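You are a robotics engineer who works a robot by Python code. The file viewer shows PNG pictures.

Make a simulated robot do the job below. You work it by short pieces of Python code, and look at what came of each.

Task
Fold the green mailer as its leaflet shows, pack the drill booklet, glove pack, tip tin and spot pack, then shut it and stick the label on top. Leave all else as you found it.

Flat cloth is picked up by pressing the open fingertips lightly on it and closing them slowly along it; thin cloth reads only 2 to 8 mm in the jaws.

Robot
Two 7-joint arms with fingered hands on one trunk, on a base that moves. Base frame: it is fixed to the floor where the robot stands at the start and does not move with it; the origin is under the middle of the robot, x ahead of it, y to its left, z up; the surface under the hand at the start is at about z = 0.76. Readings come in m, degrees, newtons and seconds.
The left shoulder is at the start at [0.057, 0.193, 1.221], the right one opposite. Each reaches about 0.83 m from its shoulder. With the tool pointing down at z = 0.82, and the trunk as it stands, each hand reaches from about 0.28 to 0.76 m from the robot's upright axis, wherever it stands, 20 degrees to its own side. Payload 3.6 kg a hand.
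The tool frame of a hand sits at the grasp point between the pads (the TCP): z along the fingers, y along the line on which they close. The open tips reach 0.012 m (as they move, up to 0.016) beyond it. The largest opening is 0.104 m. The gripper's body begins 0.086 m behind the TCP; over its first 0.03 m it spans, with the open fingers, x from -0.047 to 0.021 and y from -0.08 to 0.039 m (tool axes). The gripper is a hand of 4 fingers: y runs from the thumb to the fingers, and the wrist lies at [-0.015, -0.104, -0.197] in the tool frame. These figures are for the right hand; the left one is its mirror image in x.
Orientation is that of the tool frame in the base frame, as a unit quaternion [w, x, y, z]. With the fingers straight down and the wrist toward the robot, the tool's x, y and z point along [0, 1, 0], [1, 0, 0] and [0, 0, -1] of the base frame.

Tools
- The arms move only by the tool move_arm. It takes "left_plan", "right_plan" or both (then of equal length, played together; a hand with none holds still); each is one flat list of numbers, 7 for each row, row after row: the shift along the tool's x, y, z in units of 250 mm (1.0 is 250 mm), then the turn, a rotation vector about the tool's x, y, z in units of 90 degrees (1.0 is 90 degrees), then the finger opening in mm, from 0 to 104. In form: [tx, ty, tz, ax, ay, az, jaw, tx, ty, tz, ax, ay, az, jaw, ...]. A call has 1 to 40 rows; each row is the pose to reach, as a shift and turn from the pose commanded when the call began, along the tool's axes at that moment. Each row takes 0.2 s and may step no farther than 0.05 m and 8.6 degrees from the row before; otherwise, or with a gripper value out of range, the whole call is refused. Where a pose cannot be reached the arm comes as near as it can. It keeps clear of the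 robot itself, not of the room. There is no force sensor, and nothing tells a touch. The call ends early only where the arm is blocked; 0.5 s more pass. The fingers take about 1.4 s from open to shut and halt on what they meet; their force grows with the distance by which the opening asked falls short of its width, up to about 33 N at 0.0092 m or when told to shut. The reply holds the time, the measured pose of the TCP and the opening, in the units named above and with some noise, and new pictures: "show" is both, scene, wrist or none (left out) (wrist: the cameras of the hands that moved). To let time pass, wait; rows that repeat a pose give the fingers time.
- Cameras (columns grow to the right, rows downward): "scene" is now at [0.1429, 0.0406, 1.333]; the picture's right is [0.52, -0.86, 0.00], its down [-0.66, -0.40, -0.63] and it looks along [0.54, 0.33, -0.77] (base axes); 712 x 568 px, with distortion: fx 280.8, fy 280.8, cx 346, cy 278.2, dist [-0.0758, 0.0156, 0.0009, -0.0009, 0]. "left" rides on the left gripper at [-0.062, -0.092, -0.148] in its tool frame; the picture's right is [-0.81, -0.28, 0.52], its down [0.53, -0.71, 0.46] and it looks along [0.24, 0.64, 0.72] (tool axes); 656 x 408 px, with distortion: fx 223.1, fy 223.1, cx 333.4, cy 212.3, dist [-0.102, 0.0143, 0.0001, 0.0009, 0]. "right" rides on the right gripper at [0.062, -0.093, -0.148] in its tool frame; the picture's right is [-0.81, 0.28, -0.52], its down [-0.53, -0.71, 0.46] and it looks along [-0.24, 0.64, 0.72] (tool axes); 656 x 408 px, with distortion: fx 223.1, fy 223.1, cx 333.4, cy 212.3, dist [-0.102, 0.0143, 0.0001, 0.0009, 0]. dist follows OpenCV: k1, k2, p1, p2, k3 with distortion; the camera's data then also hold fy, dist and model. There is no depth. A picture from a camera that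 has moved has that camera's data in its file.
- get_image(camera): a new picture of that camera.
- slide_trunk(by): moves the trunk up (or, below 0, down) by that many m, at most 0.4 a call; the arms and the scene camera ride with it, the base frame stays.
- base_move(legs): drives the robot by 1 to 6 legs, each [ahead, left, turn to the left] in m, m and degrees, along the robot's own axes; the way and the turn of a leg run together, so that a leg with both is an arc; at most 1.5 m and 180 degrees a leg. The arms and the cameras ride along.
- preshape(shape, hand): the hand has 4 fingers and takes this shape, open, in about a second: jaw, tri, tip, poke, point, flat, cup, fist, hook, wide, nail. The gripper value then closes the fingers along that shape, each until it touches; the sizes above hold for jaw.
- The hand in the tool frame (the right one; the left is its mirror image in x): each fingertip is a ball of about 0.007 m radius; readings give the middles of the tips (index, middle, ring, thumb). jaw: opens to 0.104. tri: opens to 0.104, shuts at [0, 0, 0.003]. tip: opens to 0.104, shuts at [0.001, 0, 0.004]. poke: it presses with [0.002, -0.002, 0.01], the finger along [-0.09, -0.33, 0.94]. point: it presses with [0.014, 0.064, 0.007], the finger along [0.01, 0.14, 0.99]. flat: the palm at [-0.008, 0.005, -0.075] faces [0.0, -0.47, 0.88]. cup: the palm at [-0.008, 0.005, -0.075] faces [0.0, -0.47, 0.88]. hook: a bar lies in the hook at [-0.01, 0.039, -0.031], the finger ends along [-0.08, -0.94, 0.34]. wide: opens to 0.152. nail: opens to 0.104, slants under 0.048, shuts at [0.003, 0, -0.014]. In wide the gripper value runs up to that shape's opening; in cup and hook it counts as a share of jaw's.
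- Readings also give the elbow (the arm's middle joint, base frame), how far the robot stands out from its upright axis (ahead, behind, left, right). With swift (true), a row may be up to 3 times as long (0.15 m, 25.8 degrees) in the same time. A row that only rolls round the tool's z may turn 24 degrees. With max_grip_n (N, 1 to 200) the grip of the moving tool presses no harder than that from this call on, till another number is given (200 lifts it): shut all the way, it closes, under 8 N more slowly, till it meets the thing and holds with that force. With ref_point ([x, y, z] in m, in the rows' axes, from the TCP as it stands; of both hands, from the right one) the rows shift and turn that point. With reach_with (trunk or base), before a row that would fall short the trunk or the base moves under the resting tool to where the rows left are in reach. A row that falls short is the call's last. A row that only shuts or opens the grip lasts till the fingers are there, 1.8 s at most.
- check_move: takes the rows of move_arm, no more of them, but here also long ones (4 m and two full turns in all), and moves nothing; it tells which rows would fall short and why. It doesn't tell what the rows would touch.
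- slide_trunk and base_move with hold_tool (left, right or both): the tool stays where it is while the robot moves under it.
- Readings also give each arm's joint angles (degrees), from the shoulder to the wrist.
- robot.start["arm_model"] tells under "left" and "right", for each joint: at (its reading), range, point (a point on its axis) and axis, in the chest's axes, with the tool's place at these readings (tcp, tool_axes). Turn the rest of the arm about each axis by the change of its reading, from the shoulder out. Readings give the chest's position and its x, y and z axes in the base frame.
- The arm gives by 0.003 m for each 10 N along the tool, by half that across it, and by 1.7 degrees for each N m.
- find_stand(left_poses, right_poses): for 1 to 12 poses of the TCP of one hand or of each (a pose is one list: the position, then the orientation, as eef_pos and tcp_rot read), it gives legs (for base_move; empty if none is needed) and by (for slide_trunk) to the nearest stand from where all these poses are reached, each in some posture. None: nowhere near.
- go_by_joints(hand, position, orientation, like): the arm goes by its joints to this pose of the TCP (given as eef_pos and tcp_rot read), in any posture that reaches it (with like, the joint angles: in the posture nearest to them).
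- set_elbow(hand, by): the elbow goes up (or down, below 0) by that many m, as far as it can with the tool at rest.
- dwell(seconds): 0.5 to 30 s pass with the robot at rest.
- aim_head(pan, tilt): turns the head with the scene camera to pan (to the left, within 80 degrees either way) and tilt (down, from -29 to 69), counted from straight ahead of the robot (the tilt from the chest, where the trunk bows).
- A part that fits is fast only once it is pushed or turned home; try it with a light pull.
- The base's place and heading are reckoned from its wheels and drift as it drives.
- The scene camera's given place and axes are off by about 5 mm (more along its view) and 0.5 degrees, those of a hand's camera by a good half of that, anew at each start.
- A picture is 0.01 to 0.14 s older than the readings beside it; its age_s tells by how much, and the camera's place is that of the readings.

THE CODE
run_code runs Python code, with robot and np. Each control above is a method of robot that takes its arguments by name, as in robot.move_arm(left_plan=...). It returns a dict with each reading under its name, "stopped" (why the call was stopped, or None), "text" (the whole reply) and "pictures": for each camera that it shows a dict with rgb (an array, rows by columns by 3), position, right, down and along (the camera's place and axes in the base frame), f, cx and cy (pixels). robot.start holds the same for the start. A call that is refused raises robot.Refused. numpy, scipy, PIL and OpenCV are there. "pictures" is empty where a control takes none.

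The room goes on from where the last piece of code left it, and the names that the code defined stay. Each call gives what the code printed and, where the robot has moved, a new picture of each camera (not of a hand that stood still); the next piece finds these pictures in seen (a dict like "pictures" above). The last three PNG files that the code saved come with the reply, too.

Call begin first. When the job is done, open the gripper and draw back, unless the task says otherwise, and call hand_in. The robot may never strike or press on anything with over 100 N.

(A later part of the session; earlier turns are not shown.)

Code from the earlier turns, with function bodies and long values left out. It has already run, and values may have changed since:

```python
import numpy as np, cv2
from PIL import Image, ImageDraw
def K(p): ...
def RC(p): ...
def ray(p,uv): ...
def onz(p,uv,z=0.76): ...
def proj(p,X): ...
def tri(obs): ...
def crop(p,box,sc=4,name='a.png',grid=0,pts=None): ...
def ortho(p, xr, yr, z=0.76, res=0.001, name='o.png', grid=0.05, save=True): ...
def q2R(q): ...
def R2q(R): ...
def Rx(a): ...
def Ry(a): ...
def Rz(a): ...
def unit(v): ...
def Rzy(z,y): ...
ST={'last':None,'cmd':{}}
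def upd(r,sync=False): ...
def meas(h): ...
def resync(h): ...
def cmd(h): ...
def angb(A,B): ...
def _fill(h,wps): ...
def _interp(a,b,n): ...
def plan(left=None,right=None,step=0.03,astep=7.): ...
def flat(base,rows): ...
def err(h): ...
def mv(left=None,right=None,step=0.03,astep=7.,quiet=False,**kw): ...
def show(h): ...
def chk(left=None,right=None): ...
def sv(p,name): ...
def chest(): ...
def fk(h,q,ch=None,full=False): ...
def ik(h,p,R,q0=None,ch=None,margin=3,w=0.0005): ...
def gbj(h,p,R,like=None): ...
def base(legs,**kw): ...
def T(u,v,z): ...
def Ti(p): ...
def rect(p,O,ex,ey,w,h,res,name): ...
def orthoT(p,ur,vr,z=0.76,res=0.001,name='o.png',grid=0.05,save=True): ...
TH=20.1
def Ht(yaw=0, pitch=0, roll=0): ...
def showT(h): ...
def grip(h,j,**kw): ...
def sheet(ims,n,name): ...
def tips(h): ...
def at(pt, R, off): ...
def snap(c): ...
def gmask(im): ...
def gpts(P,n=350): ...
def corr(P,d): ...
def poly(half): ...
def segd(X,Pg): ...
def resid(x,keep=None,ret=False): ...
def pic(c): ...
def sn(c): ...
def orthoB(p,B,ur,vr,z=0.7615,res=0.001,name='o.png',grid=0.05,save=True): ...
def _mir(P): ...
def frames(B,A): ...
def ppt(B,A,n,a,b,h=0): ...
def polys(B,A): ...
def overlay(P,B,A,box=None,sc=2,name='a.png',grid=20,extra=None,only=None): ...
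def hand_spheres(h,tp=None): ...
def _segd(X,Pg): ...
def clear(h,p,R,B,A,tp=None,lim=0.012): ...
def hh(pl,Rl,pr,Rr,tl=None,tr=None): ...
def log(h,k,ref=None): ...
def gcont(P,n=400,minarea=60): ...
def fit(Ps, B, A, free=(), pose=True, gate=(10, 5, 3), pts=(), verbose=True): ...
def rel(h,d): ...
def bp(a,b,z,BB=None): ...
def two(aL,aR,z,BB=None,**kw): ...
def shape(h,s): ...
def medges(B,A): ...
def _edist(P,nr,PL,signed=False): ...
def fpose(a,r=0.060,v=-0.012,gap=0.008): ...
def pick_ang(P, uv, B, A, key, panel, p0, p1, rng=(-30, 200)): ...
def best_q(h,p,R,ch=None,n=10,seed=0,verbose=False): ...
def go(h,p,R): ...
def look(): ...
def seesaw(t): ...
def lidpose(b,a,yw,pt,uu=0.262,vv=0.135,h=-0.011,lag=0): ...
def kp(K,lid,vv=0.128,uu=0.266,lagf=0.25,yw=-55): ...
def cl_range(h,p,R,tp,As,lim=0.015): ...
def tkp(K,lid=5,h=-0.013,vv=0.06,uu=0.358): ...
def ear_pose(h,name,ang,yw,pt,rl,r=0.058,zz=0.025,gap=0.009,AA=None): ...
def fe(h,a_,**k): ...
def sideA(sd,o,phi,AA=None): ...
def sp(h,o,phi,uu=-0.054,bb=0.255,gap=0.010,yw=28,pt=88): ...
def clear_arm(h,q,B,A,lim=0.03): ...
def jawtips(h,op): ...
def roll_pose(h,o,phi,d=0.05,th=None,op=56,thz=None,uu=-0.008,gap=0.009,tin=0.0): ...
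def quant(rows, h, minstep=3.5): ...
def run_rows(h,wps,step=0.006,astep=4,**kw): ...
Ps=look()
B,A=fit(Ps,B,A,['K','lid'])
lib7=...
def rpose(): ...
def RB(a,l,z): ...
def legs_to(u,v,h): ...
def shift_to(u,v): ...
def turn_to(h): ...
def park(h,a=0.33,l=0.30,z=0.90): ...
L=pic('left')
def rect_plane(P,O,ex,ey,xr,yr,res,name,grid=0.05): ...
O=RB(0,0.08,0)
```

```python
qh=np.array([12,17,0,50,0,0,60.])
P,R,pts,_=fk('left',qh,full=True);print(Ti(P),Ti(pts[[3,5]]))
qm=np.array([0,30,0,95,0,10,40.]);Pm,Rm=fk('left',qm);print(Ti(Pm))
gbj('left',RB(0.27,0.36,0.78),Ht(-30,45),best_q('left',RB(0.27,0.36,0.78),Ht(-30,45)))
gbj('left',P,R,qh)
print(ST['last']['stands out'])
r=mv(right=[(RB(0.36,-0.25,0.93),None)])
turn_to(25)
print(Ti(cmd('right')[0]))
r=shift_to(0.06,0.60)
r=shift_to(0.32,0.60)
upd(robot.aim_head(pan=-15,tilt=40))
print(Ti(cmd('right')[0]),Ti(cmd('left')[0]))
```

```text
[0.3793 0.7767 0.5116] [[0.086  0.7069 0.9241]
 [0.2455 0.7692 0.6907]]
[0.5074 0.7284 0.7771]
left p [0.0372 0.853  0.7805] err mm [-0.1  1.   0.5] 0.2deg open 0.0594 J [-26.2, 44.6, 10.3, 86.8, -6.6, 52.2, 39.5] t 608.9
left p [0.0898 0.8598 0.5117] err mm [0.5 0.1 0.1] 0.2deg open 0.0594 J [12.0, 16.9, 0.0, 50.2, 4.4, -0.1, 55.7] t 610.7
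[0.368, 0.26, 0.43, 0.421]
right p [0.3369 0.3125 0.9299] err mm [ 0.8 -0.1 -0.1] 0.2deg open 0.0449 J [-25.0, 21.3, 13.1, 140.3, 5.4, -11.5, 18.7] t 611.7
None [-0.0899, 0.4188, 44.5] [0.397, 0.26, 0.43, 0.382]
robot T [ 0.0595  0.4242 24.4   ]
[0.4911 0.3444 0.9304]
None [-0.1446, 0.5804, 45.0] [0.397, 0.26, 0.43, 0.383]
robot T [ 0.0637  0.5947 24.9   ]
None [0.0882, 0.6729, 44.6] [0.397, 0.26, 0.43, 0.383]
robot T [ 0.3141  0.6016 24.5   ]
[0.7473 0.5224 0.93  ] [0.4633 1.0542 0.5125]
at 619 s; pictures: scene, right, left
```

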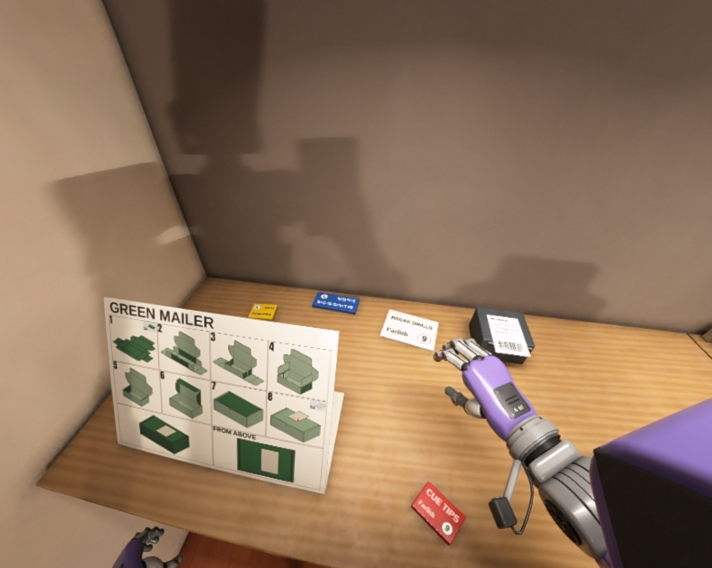

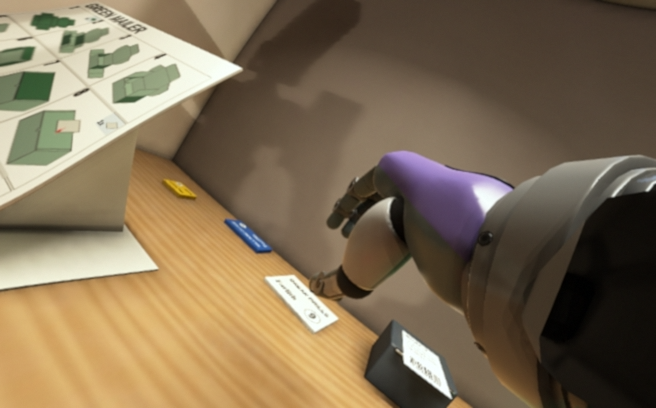

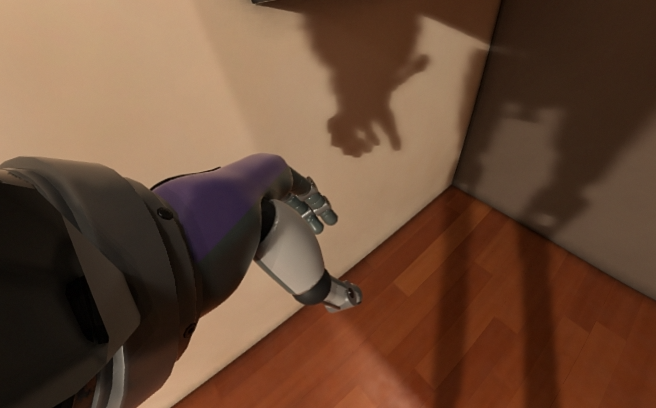

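```python
import inspect, os
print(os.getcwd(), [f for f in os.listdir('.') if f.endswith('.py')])
print(rpose())
for h in ('left','right'):
    print(h, tips(h))
Ps=look()
from PIL import Image
for P,n in zip(Ps,('s','l','r')):
    Image.fromarray(P['rgb']).resize((P['rgb'].shape[1]*2,P['rgb'].shape[0]*2),Image.LANCZOS).save(f'now_{n}.png')
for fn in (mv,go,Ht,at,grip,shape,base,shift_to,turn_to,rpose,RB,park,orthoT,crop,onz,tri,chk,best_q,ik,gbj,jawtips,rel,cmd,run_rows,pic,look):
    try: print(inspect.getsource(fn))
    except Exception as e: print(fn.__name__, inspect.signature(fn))
```

```text
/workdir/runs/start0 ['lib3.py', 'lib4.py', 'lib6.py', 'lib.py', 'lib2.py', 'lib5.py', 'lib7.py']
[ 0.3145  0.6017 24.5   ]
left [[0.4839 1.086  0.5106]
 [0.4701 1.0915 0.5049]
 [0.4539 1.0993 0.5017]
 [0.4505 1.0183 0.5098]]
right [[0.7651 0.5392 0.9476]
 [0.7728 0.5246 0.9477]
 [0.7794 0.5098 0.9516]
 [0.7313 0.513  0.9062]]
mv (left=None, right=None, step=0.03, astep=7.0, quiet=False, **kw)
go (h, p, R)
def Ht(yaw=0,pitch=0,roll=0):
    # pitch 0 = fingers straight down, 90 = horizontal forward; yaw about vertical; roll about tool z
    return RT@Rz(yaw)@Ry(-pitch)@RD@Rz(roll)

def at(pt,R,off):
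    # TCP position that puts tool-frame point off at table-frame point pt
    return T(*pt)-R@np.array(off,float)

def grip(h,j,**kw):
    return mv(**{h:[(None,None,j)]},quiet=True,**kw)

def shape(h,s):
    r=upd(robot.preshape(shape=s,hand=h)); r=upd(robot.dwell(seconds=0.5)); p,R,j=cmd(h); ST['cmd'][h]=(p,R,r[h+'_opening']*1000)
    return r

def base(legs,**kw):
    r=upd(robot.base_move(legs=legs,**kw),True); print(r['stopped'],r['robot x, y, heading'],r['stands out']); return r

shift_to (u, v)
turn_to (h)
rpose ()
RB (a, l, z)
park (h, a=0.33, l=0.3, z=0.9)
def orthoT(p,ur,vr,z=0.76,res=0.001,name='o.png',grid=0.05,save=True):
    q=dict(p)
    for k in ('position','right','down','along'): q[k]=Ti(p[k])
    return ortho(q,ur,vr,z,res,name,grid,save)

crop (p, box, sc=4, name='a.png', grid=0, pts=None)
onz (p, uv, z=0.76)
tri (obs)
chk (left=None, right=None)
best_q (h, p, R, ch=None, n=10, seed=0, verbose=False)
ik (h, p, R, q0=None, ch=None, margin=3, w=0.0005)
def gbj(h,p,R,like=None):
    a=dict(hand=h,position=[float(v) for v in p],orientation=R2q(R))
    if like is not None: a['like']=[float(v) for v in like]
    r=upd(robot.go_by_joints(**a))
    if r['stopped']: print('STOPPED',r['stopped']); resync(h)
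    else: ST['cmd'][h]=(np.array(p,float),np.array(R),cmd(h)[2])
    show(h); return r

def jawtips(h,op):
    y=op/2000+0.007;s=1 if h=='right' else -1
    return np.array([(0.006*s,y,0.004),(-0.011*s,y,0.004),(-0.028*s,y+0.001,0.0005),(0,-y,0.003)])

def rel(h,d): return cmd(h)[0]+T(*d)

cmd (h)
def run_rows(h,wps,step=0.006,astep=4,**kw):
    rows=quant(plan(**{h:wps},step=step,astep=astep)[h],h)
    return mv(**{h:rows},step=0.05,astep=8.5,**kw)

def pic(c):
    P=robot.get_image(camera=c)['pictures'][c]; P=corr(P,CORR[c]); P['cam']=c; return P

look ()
at 619 s; pictures: now_s.png, now_l.png, now_r.png
```

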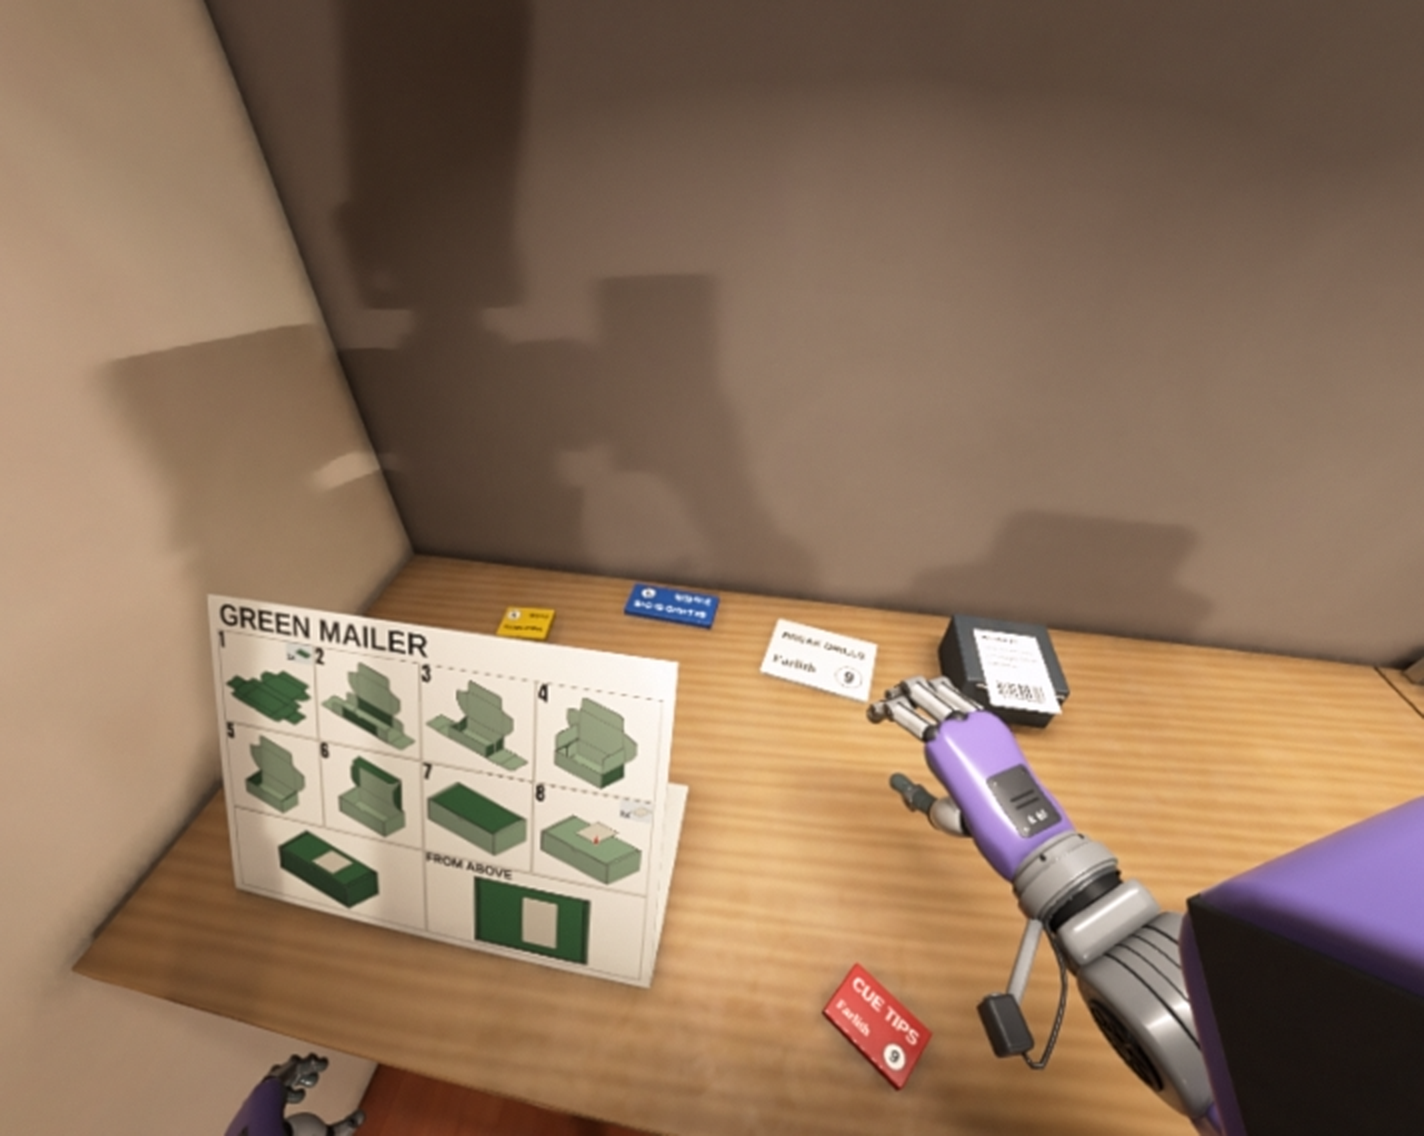

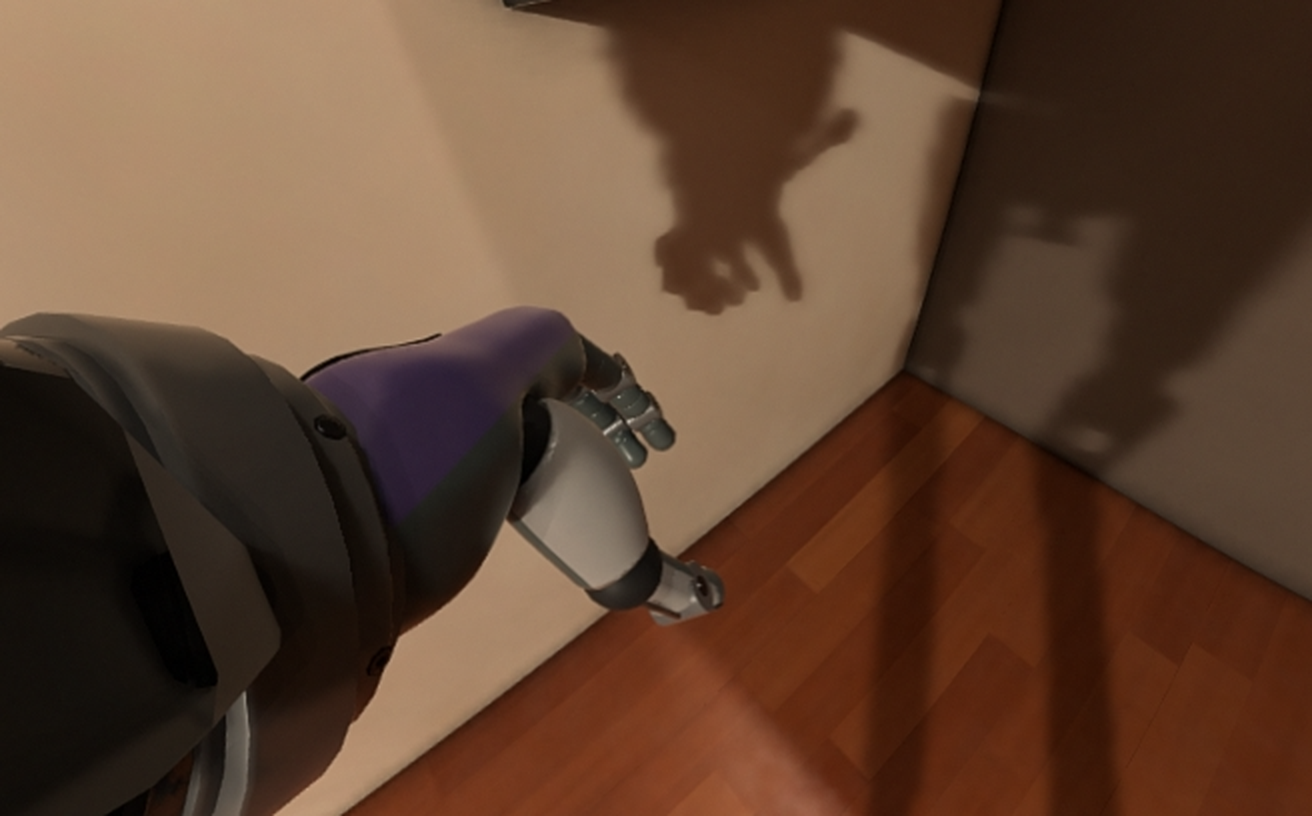

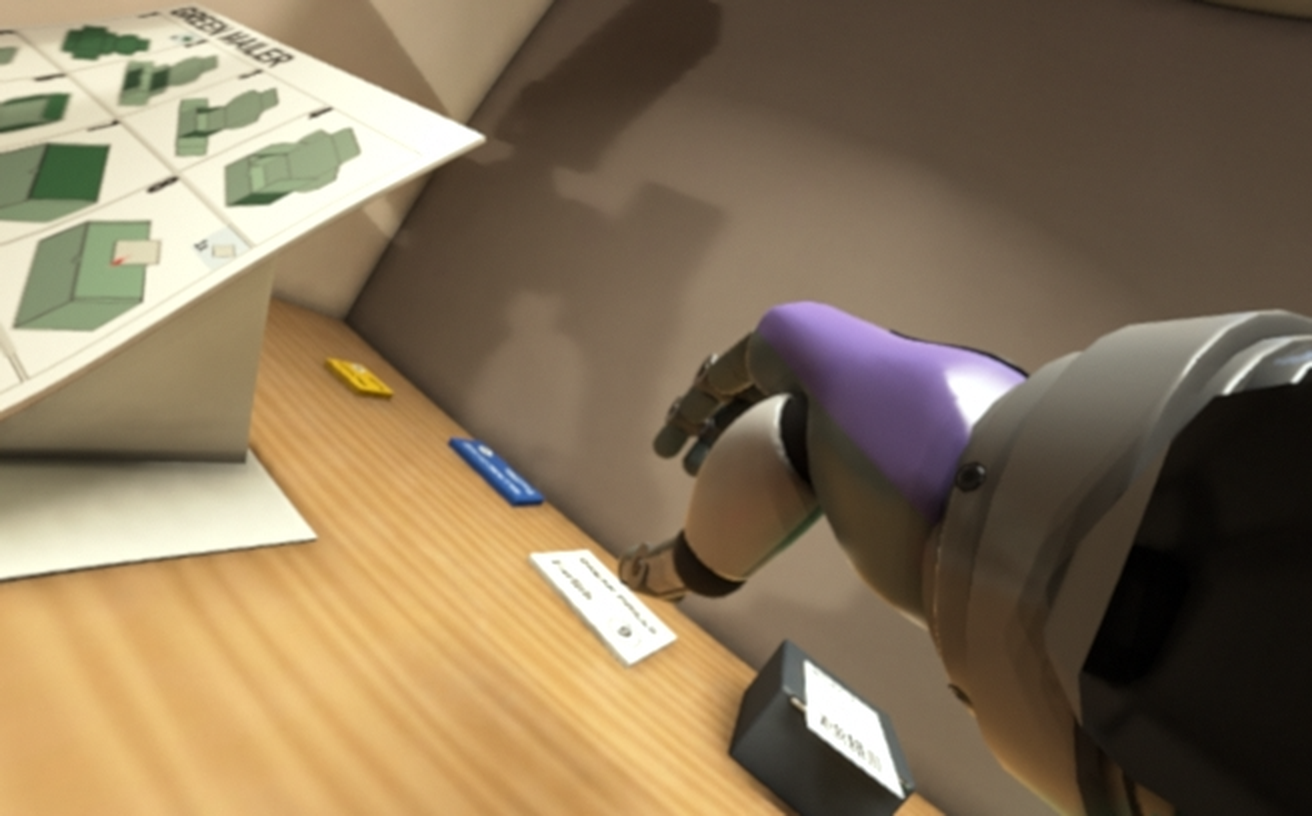

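```python
S0,L0,R0=Ps
def sbs(ims,name):
    H=max(i.size[1] for i in ims);W=sum(i.size[0] for i in ims)
    I=Image.new('RGB',(W,H));x=0
    for i in ims: I.paste(i,(x,0));x+=i.size[0]
    I.save(name)
crop(S0,(235,280,545,375),5,'a.png',grid=10)
crop(R0,(150,165,470,408),4,'b.png',grid=10)
orthoT(S0,(0.45,1.12),(0.2,1.15),0.765,0.0007,'c.png')
```

```text
at 619 s; pictures: a.png, b.png, c.png
```

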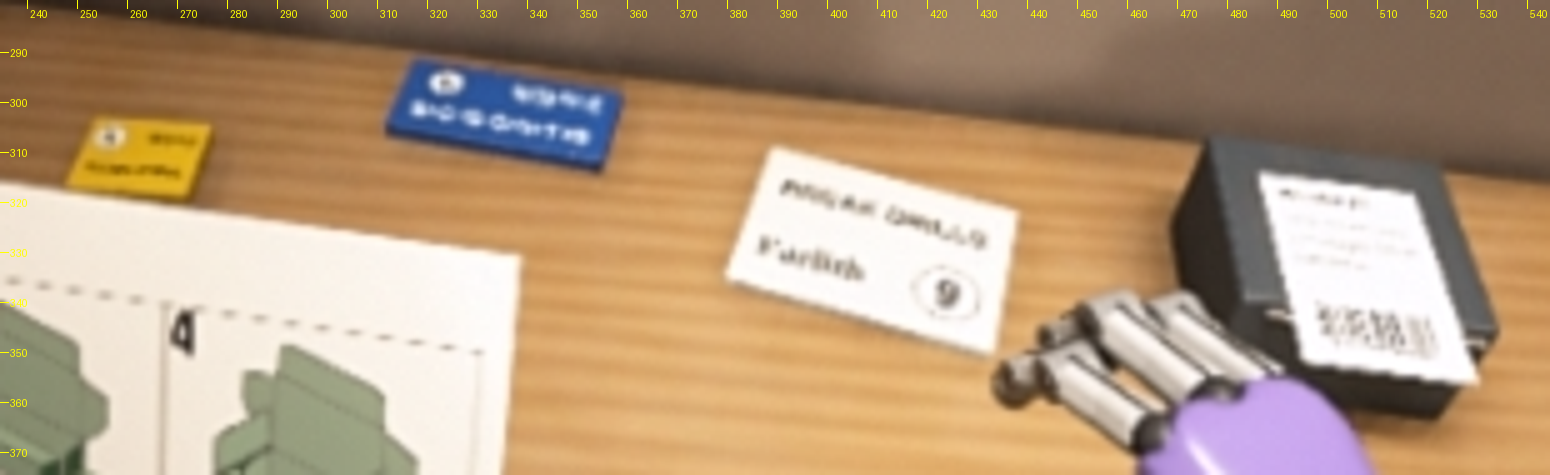

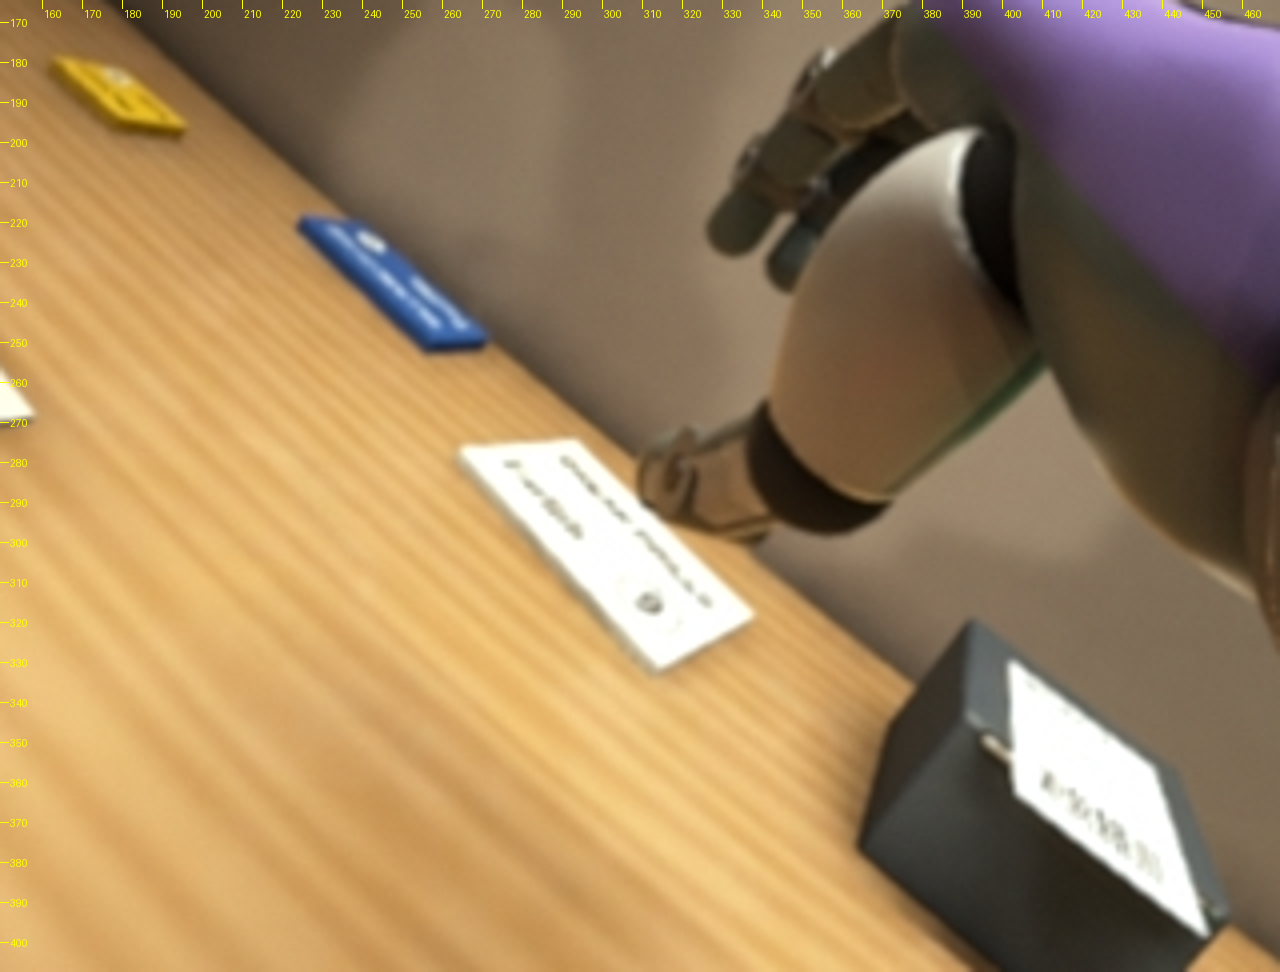

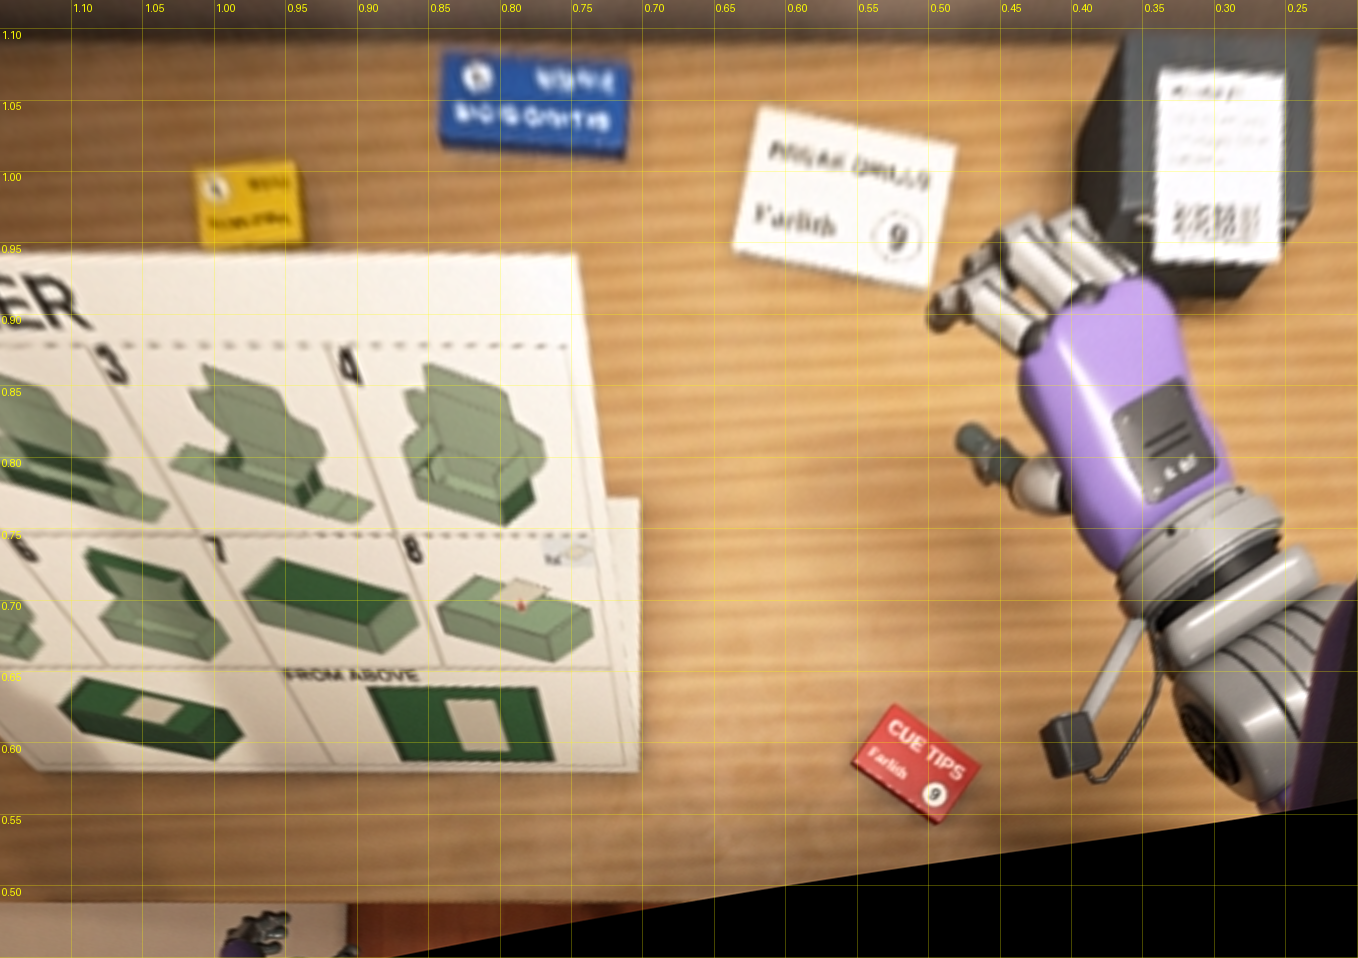

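```python
def sp(x,y,box,sc): return (box[0]+x/sc-0.5,box[1]+y/sc-0.5)
bs=(235,280);br=(150,165)
pairs={'bk BL':((772,146),(577,438)),'bk BR':((1020,212),(756,616)),'bk FR':((993,354),(658,669)),'bk FL':((725,276),(458,449)),
'blue BL':((413,57),(350,218)),'blue BR':((625,92),(488,338)),'blue FR':((606,162),(428,340)),'blue FL':((387,124),(300,217)),
'yel BR':((213,123),(186,124)),'yel FR':((192,190),(122,118)),'yel BL':((95,116),(112,62)),
'lab BL':((1259,171),(1009,659)),'lab BR':((1415,193),(1157,768)),'lab FR':((1479,383),(1211,939)),'lab FL':((1303,361),(1015,794))}
for k,(a,b) in pairs.items():
    X,e=tri([(S0,sp(*a,bs,5)),(R0,sp(*b,br,4))]);print(k,Ti(X),np.round(e,1),'| onz',Ti(onz(S0,sp(*a,bs,5),0.764))[:2],Ti(onz(R0,sp(*b,br,4),0.764))[:2])
print(ST['last']['text'])
```

```text
bk BL [1.0404 0.6183 0.7712] [0.2 0.3] | onz [1.0471 0.6185] [1.0588 0.6227]
bk BR [1.0131 0.4806 0.7702] [0.1 0.1] | onz [1.0188 0.4791] [1.0273 0.4801]
bk FR [0.916  0.5013 0.7684] [0.1 0.1] | onz [0.9194 0.5001] [0.9235 0.5016]
bk FL [0.944  0.6378 0.7685] [0.1 0.1] | onz [0.9475 0.6379] [0.9527 0.641 ]
blue BL [1.0705 0.8402 0.7752] [1.3 1.5] | onz [1.0865 0.842 ] [1.0925 0.8598]
blue BR [1.0666 0.7081 0.7737] [0.3 0.4] | onz [1.0777 0.7084] [1.09   0.7192]
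blue FR [1.0079 0.7118 0.7733] [0.7 0.9] | onz [1.0186 0.7115] [1.0258 0.7229]
blue FL [1.0197 0.8404 0.7714] [0.1 0.1] | onz [1.0271 0.8428] [1.0363 0.8535]
yel BR [0.9997 0.939  0.7748] [0.2 0.2] | onz [1.0102 0.9444] [1.0232 0.9638]
yel FR [0.9498 0.9334 0.7725] [0.3 0.3] | onz [0.9576 0.9374] [0.9655 0.9523]
yel BL [0.9879 1.008  0.7779] [0.9 1.1] | onz [1.0036 1.0162] [1.0142 1.044 ]
lab BL [0.9967 0.3768 0.8378] [0.1 0.1] | onz [1.073  0.3376] [1.2409 0.3131]
lab BR [0.9919 0.3001 0.8395] [0.3 0.3] | onz [1.0695 0.2495] [1.2434 0.1875]
lab FR [0.879  0.303  0.8378] [0.3 0.4] | onz [0.9384 0.2541] [1.0572 0.1962]
lab FL [0.8811 0.3792 0.8361] [0.2 0.3] | onz [0.9391 0.3422] [1.0544 0.3179]
time_s: 619.0
left_eef_pos: [0.073, 1.1494, 0.5125]
left_tcp_rot: [0.191, 0.016, 0.981, -0.01]
left_opening: 0.0594
left_shape: jaw
left_fingertips: [[-0.0059, 0.037, 0.0039], [0.01, 0.037, 0.0036], [0.0279, 0.0382, -0.0002], [-0.0002, -0.0382, 0.0035]]
left_joint angles: [12.0, 17.0, 0.0, 50.2, 4.3, 0.0, 55.6]
left_elbow: [-0.0916, 0.8935, 0.9226]
right_eef_pos: [0.5224, 0.7475, 0.9301]
right_tcp_rot: [0.131, 0.319, 0.867, 0.359]
right_opening: 0.0449
right_shape: jaw
right_fingertips: [[0.0059, 0.029, 0.0043], [-0.0106, 0.0288, 0.0039], [-0.0267, 0.0305, 0.0], [-0.0003, -0.0301, 0.0037]]
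right_joint angles: [-25.1, 21.4, 13.1, 140.2, 5.5, -11.3, 18.7]
right_elbow: [0.2116, 0.3521, 1.0059]
trunk travel left (down, up): [-0.451, 0.085]
robot x, y, heading: [0.0886, 0.6731, 44.6]
stands out: [0.397, 0.26, 0.43, 0.383]
chest position: [0.1165, 0.7008, 1.2299]
chest axes: [[0.6535, 0.6473, -0.3924], [-0.7038, 0.7104, 0.0], [0.2788, 0.2761, 0.9198]]
head pan, tilt: [-15.0, 39.9]
at 619 s; pictures: none, as the robot has not moved
```

```python
Rb=Ht(-11.2,0)
for z in (0.86,0.77):
    p=T(0.978,0.560,z)
    q=best_q('right',p,Rb,verbose=True)
    print(np.round(Ti(fk('right',q,None,True)[2]),3))
    print(clear_arm('right',q,B,A))
print(chk(right=[(T(0.85,0.54,0.92),Ht(10,20),None),(T(0.978,0.56,0.86),Rb,None),(T(0.978,0.56,0.77),Rb,None)]))
print(B,A)
```

```text
(h, q, B, A, lim=0.03)
0.34 [ 54.  32. -24.  89.  10. -84.  54.]
0.36 [ 62.  41. -41.  89.  20. -80.  66.]
0.37 [ 64.  43. -47.  89.  23. -79.  69.]
0.46 [ 50.  15.  -4.  89.  -6. -84.  35.]
0.66 [ 50.   5.   8.  89. -15. -82.  24.]
[[0.419 0.512 1.222]
 [0.447 0.451 1.222]
 [0.505 0.423 1.154]
 [0.659 0.378 1.003]
 [0.739 0.432 1.005]
 [0.873 0.566 1.057]
 [0.905 0.559 1.013]]
{}
0.21 [ 50.  27. -25.  76.   4. -69.  56.]
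0.21 [ 56.  35. -41.  76.  12. -68.  66.]
0.23 [ 59.  38. -48.  76.  16. -67.  71.]
0.33 [ 46.  14.  -5.  76.  -8. -69.  40.]
0.35 [ 46.  12.  -3.  76. -10. -69.  38.]
[[0.419 0.512 1.222]
 [0.447 0.451 1.222]
 [0.499 0.427 1.148]
 [0.64  0.394 0.981]
 [0.722 0.441 0.961]
 [0.873 0.566 0.967]
 [0.905 0.559 0.923]]
{}
every row is in reach
right fingertips at the last pose, as now bent (base frame): [[0.753, 0.873, 0.767], [0.755, 0.856, 0.767], [0.759, 0.84, 0.771], [0.695, 0.858, 0.768]]
[0.5748, 0.0784, 0.0471] {'F': 87.0, 'K': 85.2, 'lid': 2.4, 'fL': 7.0, 'eKL': 90.0, 'eFL': 90.0, 'eKR': 90.0, 'eFR': 90.0, 'oR': 90.0, 'sR': 90.0, 'iR': 90.0, 'oL': 90.0, 'sL': 90.0, 'iL': 90.0}
at 619 s; pictures: scene
```

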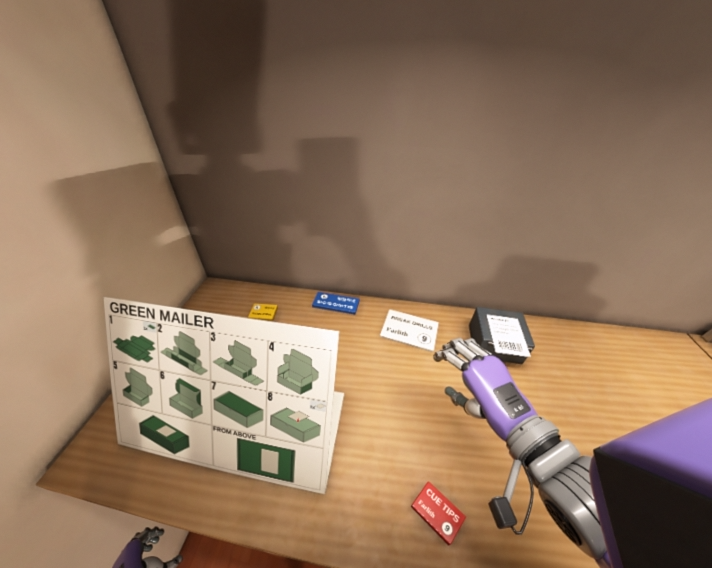

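```python
shape('right','wide'); print(ST['last']['right_opening'],ST['last']['right_fingertips'])
grip('right',120); print(ST['last']['right_opening'],ST['last']['right_fingertips'])
r=mv(right=[(T(0.85,0.54,0.90),Ht(10,20),None)]);print(Ti(np.array(ST['last']['right_elbow'])))
r=mv(right=[(T(0.970,0.56,0.82),Rb,None)]);print(Ti(np.array(ST['last']['right_elbow'])))
print(tips('right'))
S1,R1=pic('scene'),pic('right')
crop(R1,(130,100,480,408),4,'b.png',grid=10)
crop(S1,(300,260,545,400),5,'a.png',grid=10)
```

```text
0.1513 [[0.0056, 0.0836, -0.0144], [-0.0109, 0.0825, -0.013], [-0.0272, 0.0825, -0.0156], [-0.0005, -0.084, -0.0143]]
0.1216 [[0.0061, 0.0655, -0.0021], [-0.011, 0.0669, -0.0014], [-0.0267, 0.0688, -0.004], [0.0003, -0.0677, -0.0035]]
right p [0.611  0.7995 0.8998] err mm [-1.7  0.3 -0.2] 0.1deg open 0.1211 J [14.3, 15.3, 4.3, 131.4, -1.7, -68.5, 20.7] t 623.4
[0.4649 0.3666 0.9223]
right p [0.7171 0.8581 0.8212] err mm [-1.4 -1.1  1.2] 0.5deg open 0.1211 J [46.1, 13.2, -2.7, 86.3, -8.1, -79.1, 36.5] t 624.9
[0.6086 0.4475 0.9515]
[[1.0354 0.5516 0.8232]
 [1.0317 0.5354 0.8221]
 [1.0281 0.5202 0.8241]
 [0.902  0.5731 0.8252]]
at 625 s; pictures: scene, right, b.png, a.png
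```

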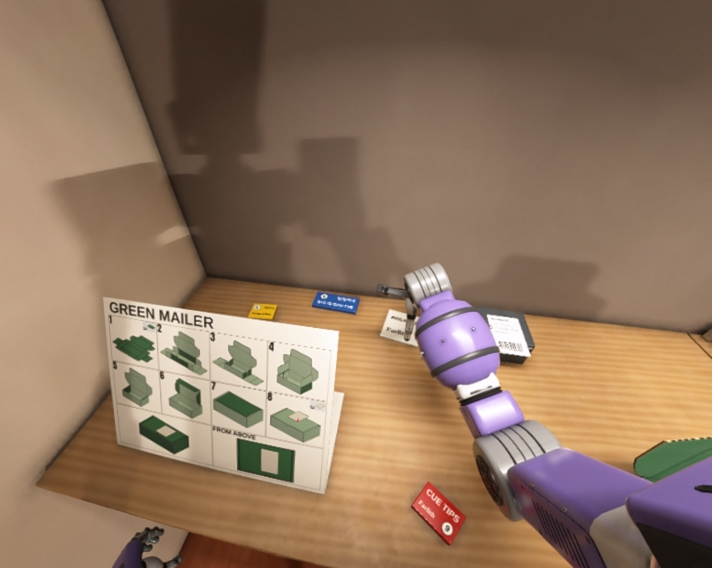

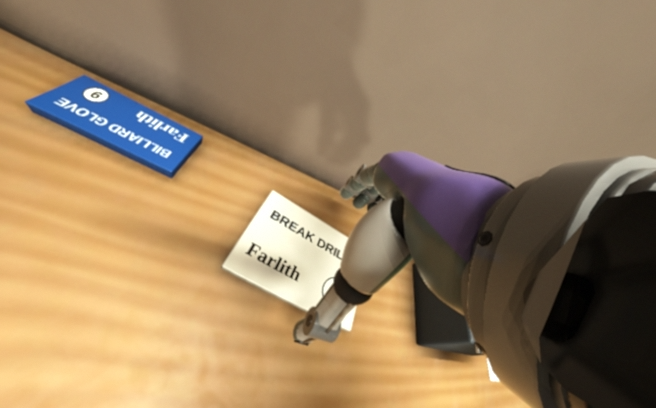

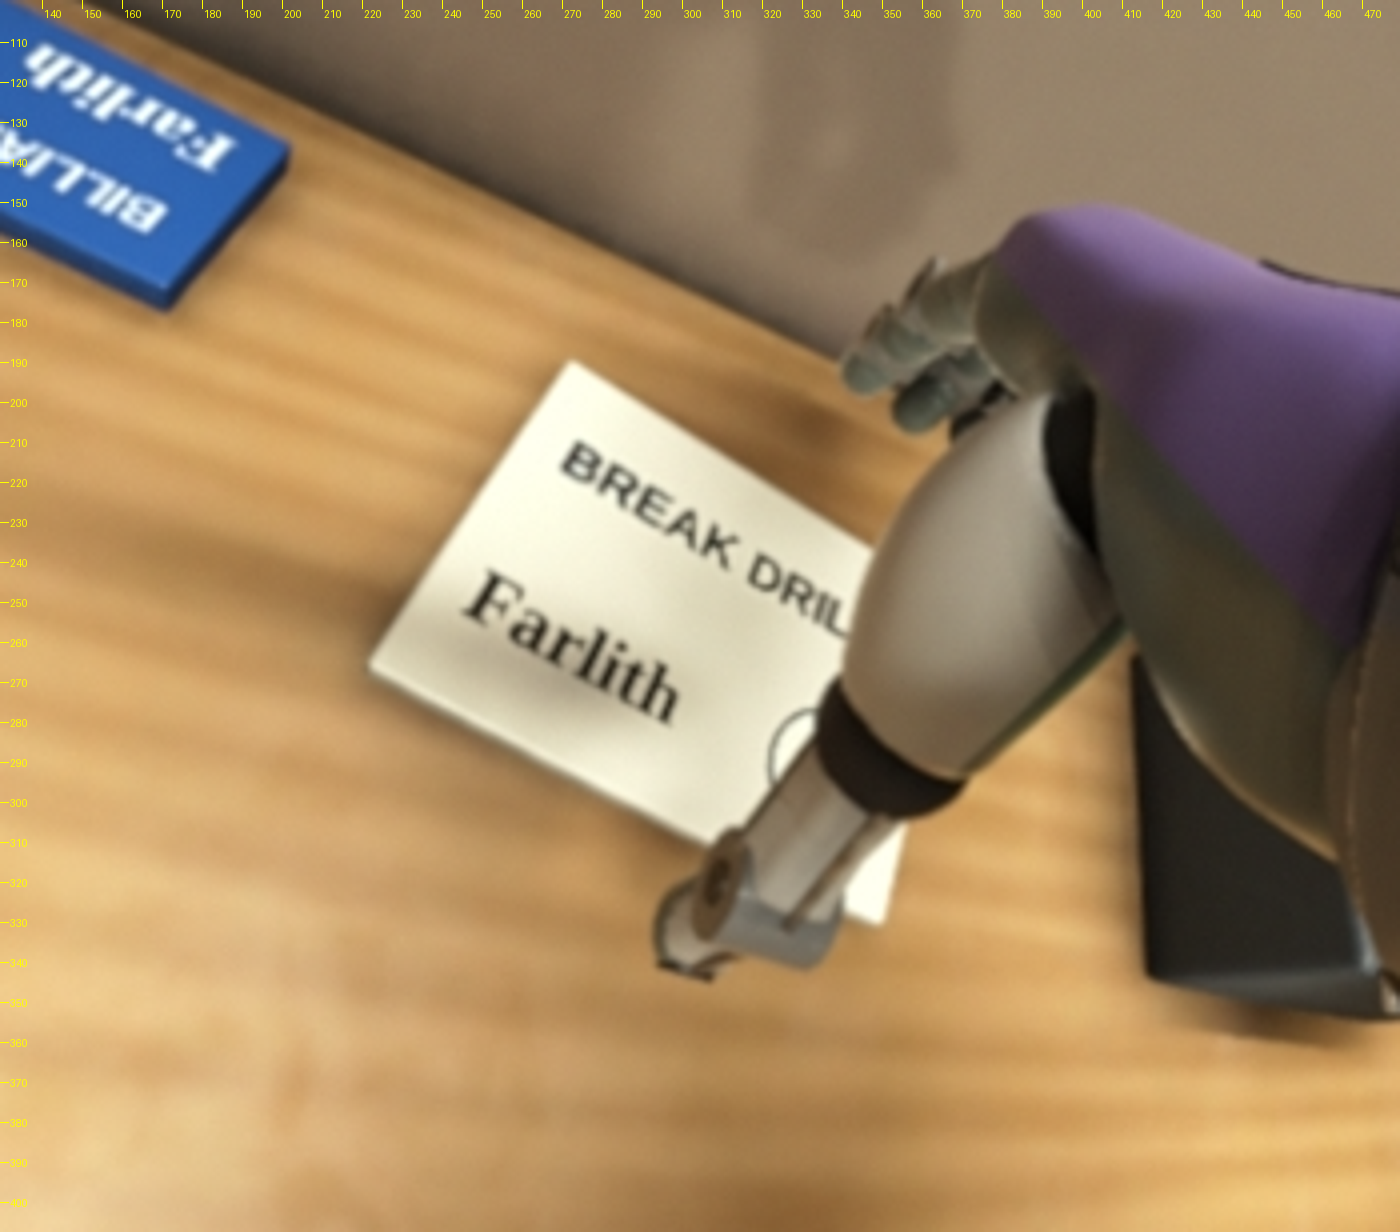

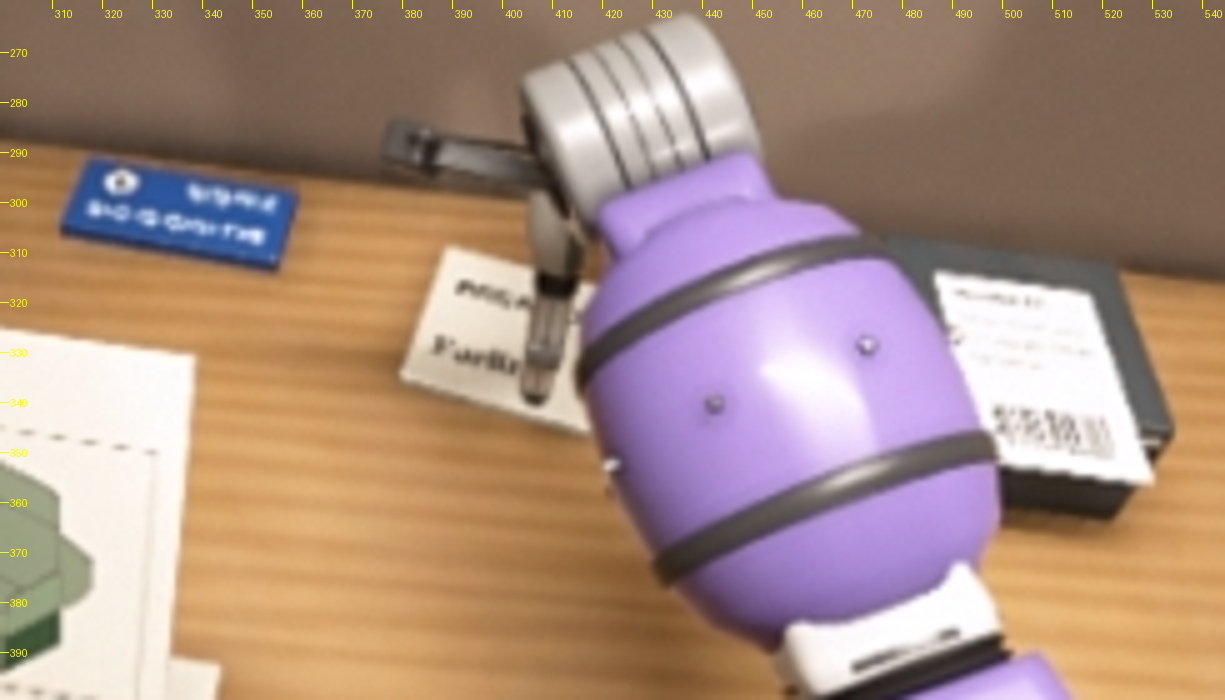

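```python
b1=(130,100)
p3={'bk BL':(571,358),'bk FL':(367,663),'bk FR':(884,923),'blue BR':(291,146),'blue FR':(165,291)}
for k,c in p3.items():
    a,b=pairs[k]
    X,e=tri([(S0,sp(*a,bs,5)),(R0,sp(*b,br,4)),(R1,sp(*c,b1,4))]);X2,e2=tri([(R0,sp(*b,br,4)),(R1,sp(*c,b1,4))])
    print(k,Ti(X),np.round(e,1),Ti(X2),np.round(e2,1),'onz',Ti(onz(R1,sp(*c,b1,4),0.766)))
# blue thickness: bottom corner FR
print(Ti(onz(R1,sp(165,312,b1,4),0.7587)))
crop(R0,(255,265,345,340),12,'a.png',grid=5)
crop(R1,(15,55,215,190),7,'b.png',grid=10)
orthoT(R1,(0.88,1.11),(0.45,0.88),0.767,0.0003,'c.png',grid=0.02)
```

```text
bk BL [1.0394 0.6179 0.7719] [0.4 0.2 0.6] [1.039  0.6173 0.7722] [0.  0.1] onz [1.0439 0.6166 0.766 ]
bk FL [0.9443 0.6373 0.7684] [0.3 0.2 1.4] [0.9443 0.637  0.7687] [0.4 1. ] onz [0.9454 0.6362 0.766 ]
bk FR [0.9168 0.5009 0.7681] [0.2 0.3 1. ] [0.917  0.5009 0.7683] [0.4 0.8] onz [0.9177 0.4984 0.766 ]
blue BR [1.0658 0.7072 0.7739] [0.4 0.5 1.4] [1.0641 0.7067 0.7743] [0.4 1.2] onz [1.0723 0.7085 0.766 ]
blue FR [1.009  0.7113 0.7726] [0.5 1.2 2.1] [1.0092 0.712  0.7717] [1.  2.7] onz [1.0136 0.712  0.766 ]
[1.0126 0.7117 0.7587]
at 625 s; pictures: a.png, b.png, c.png
```

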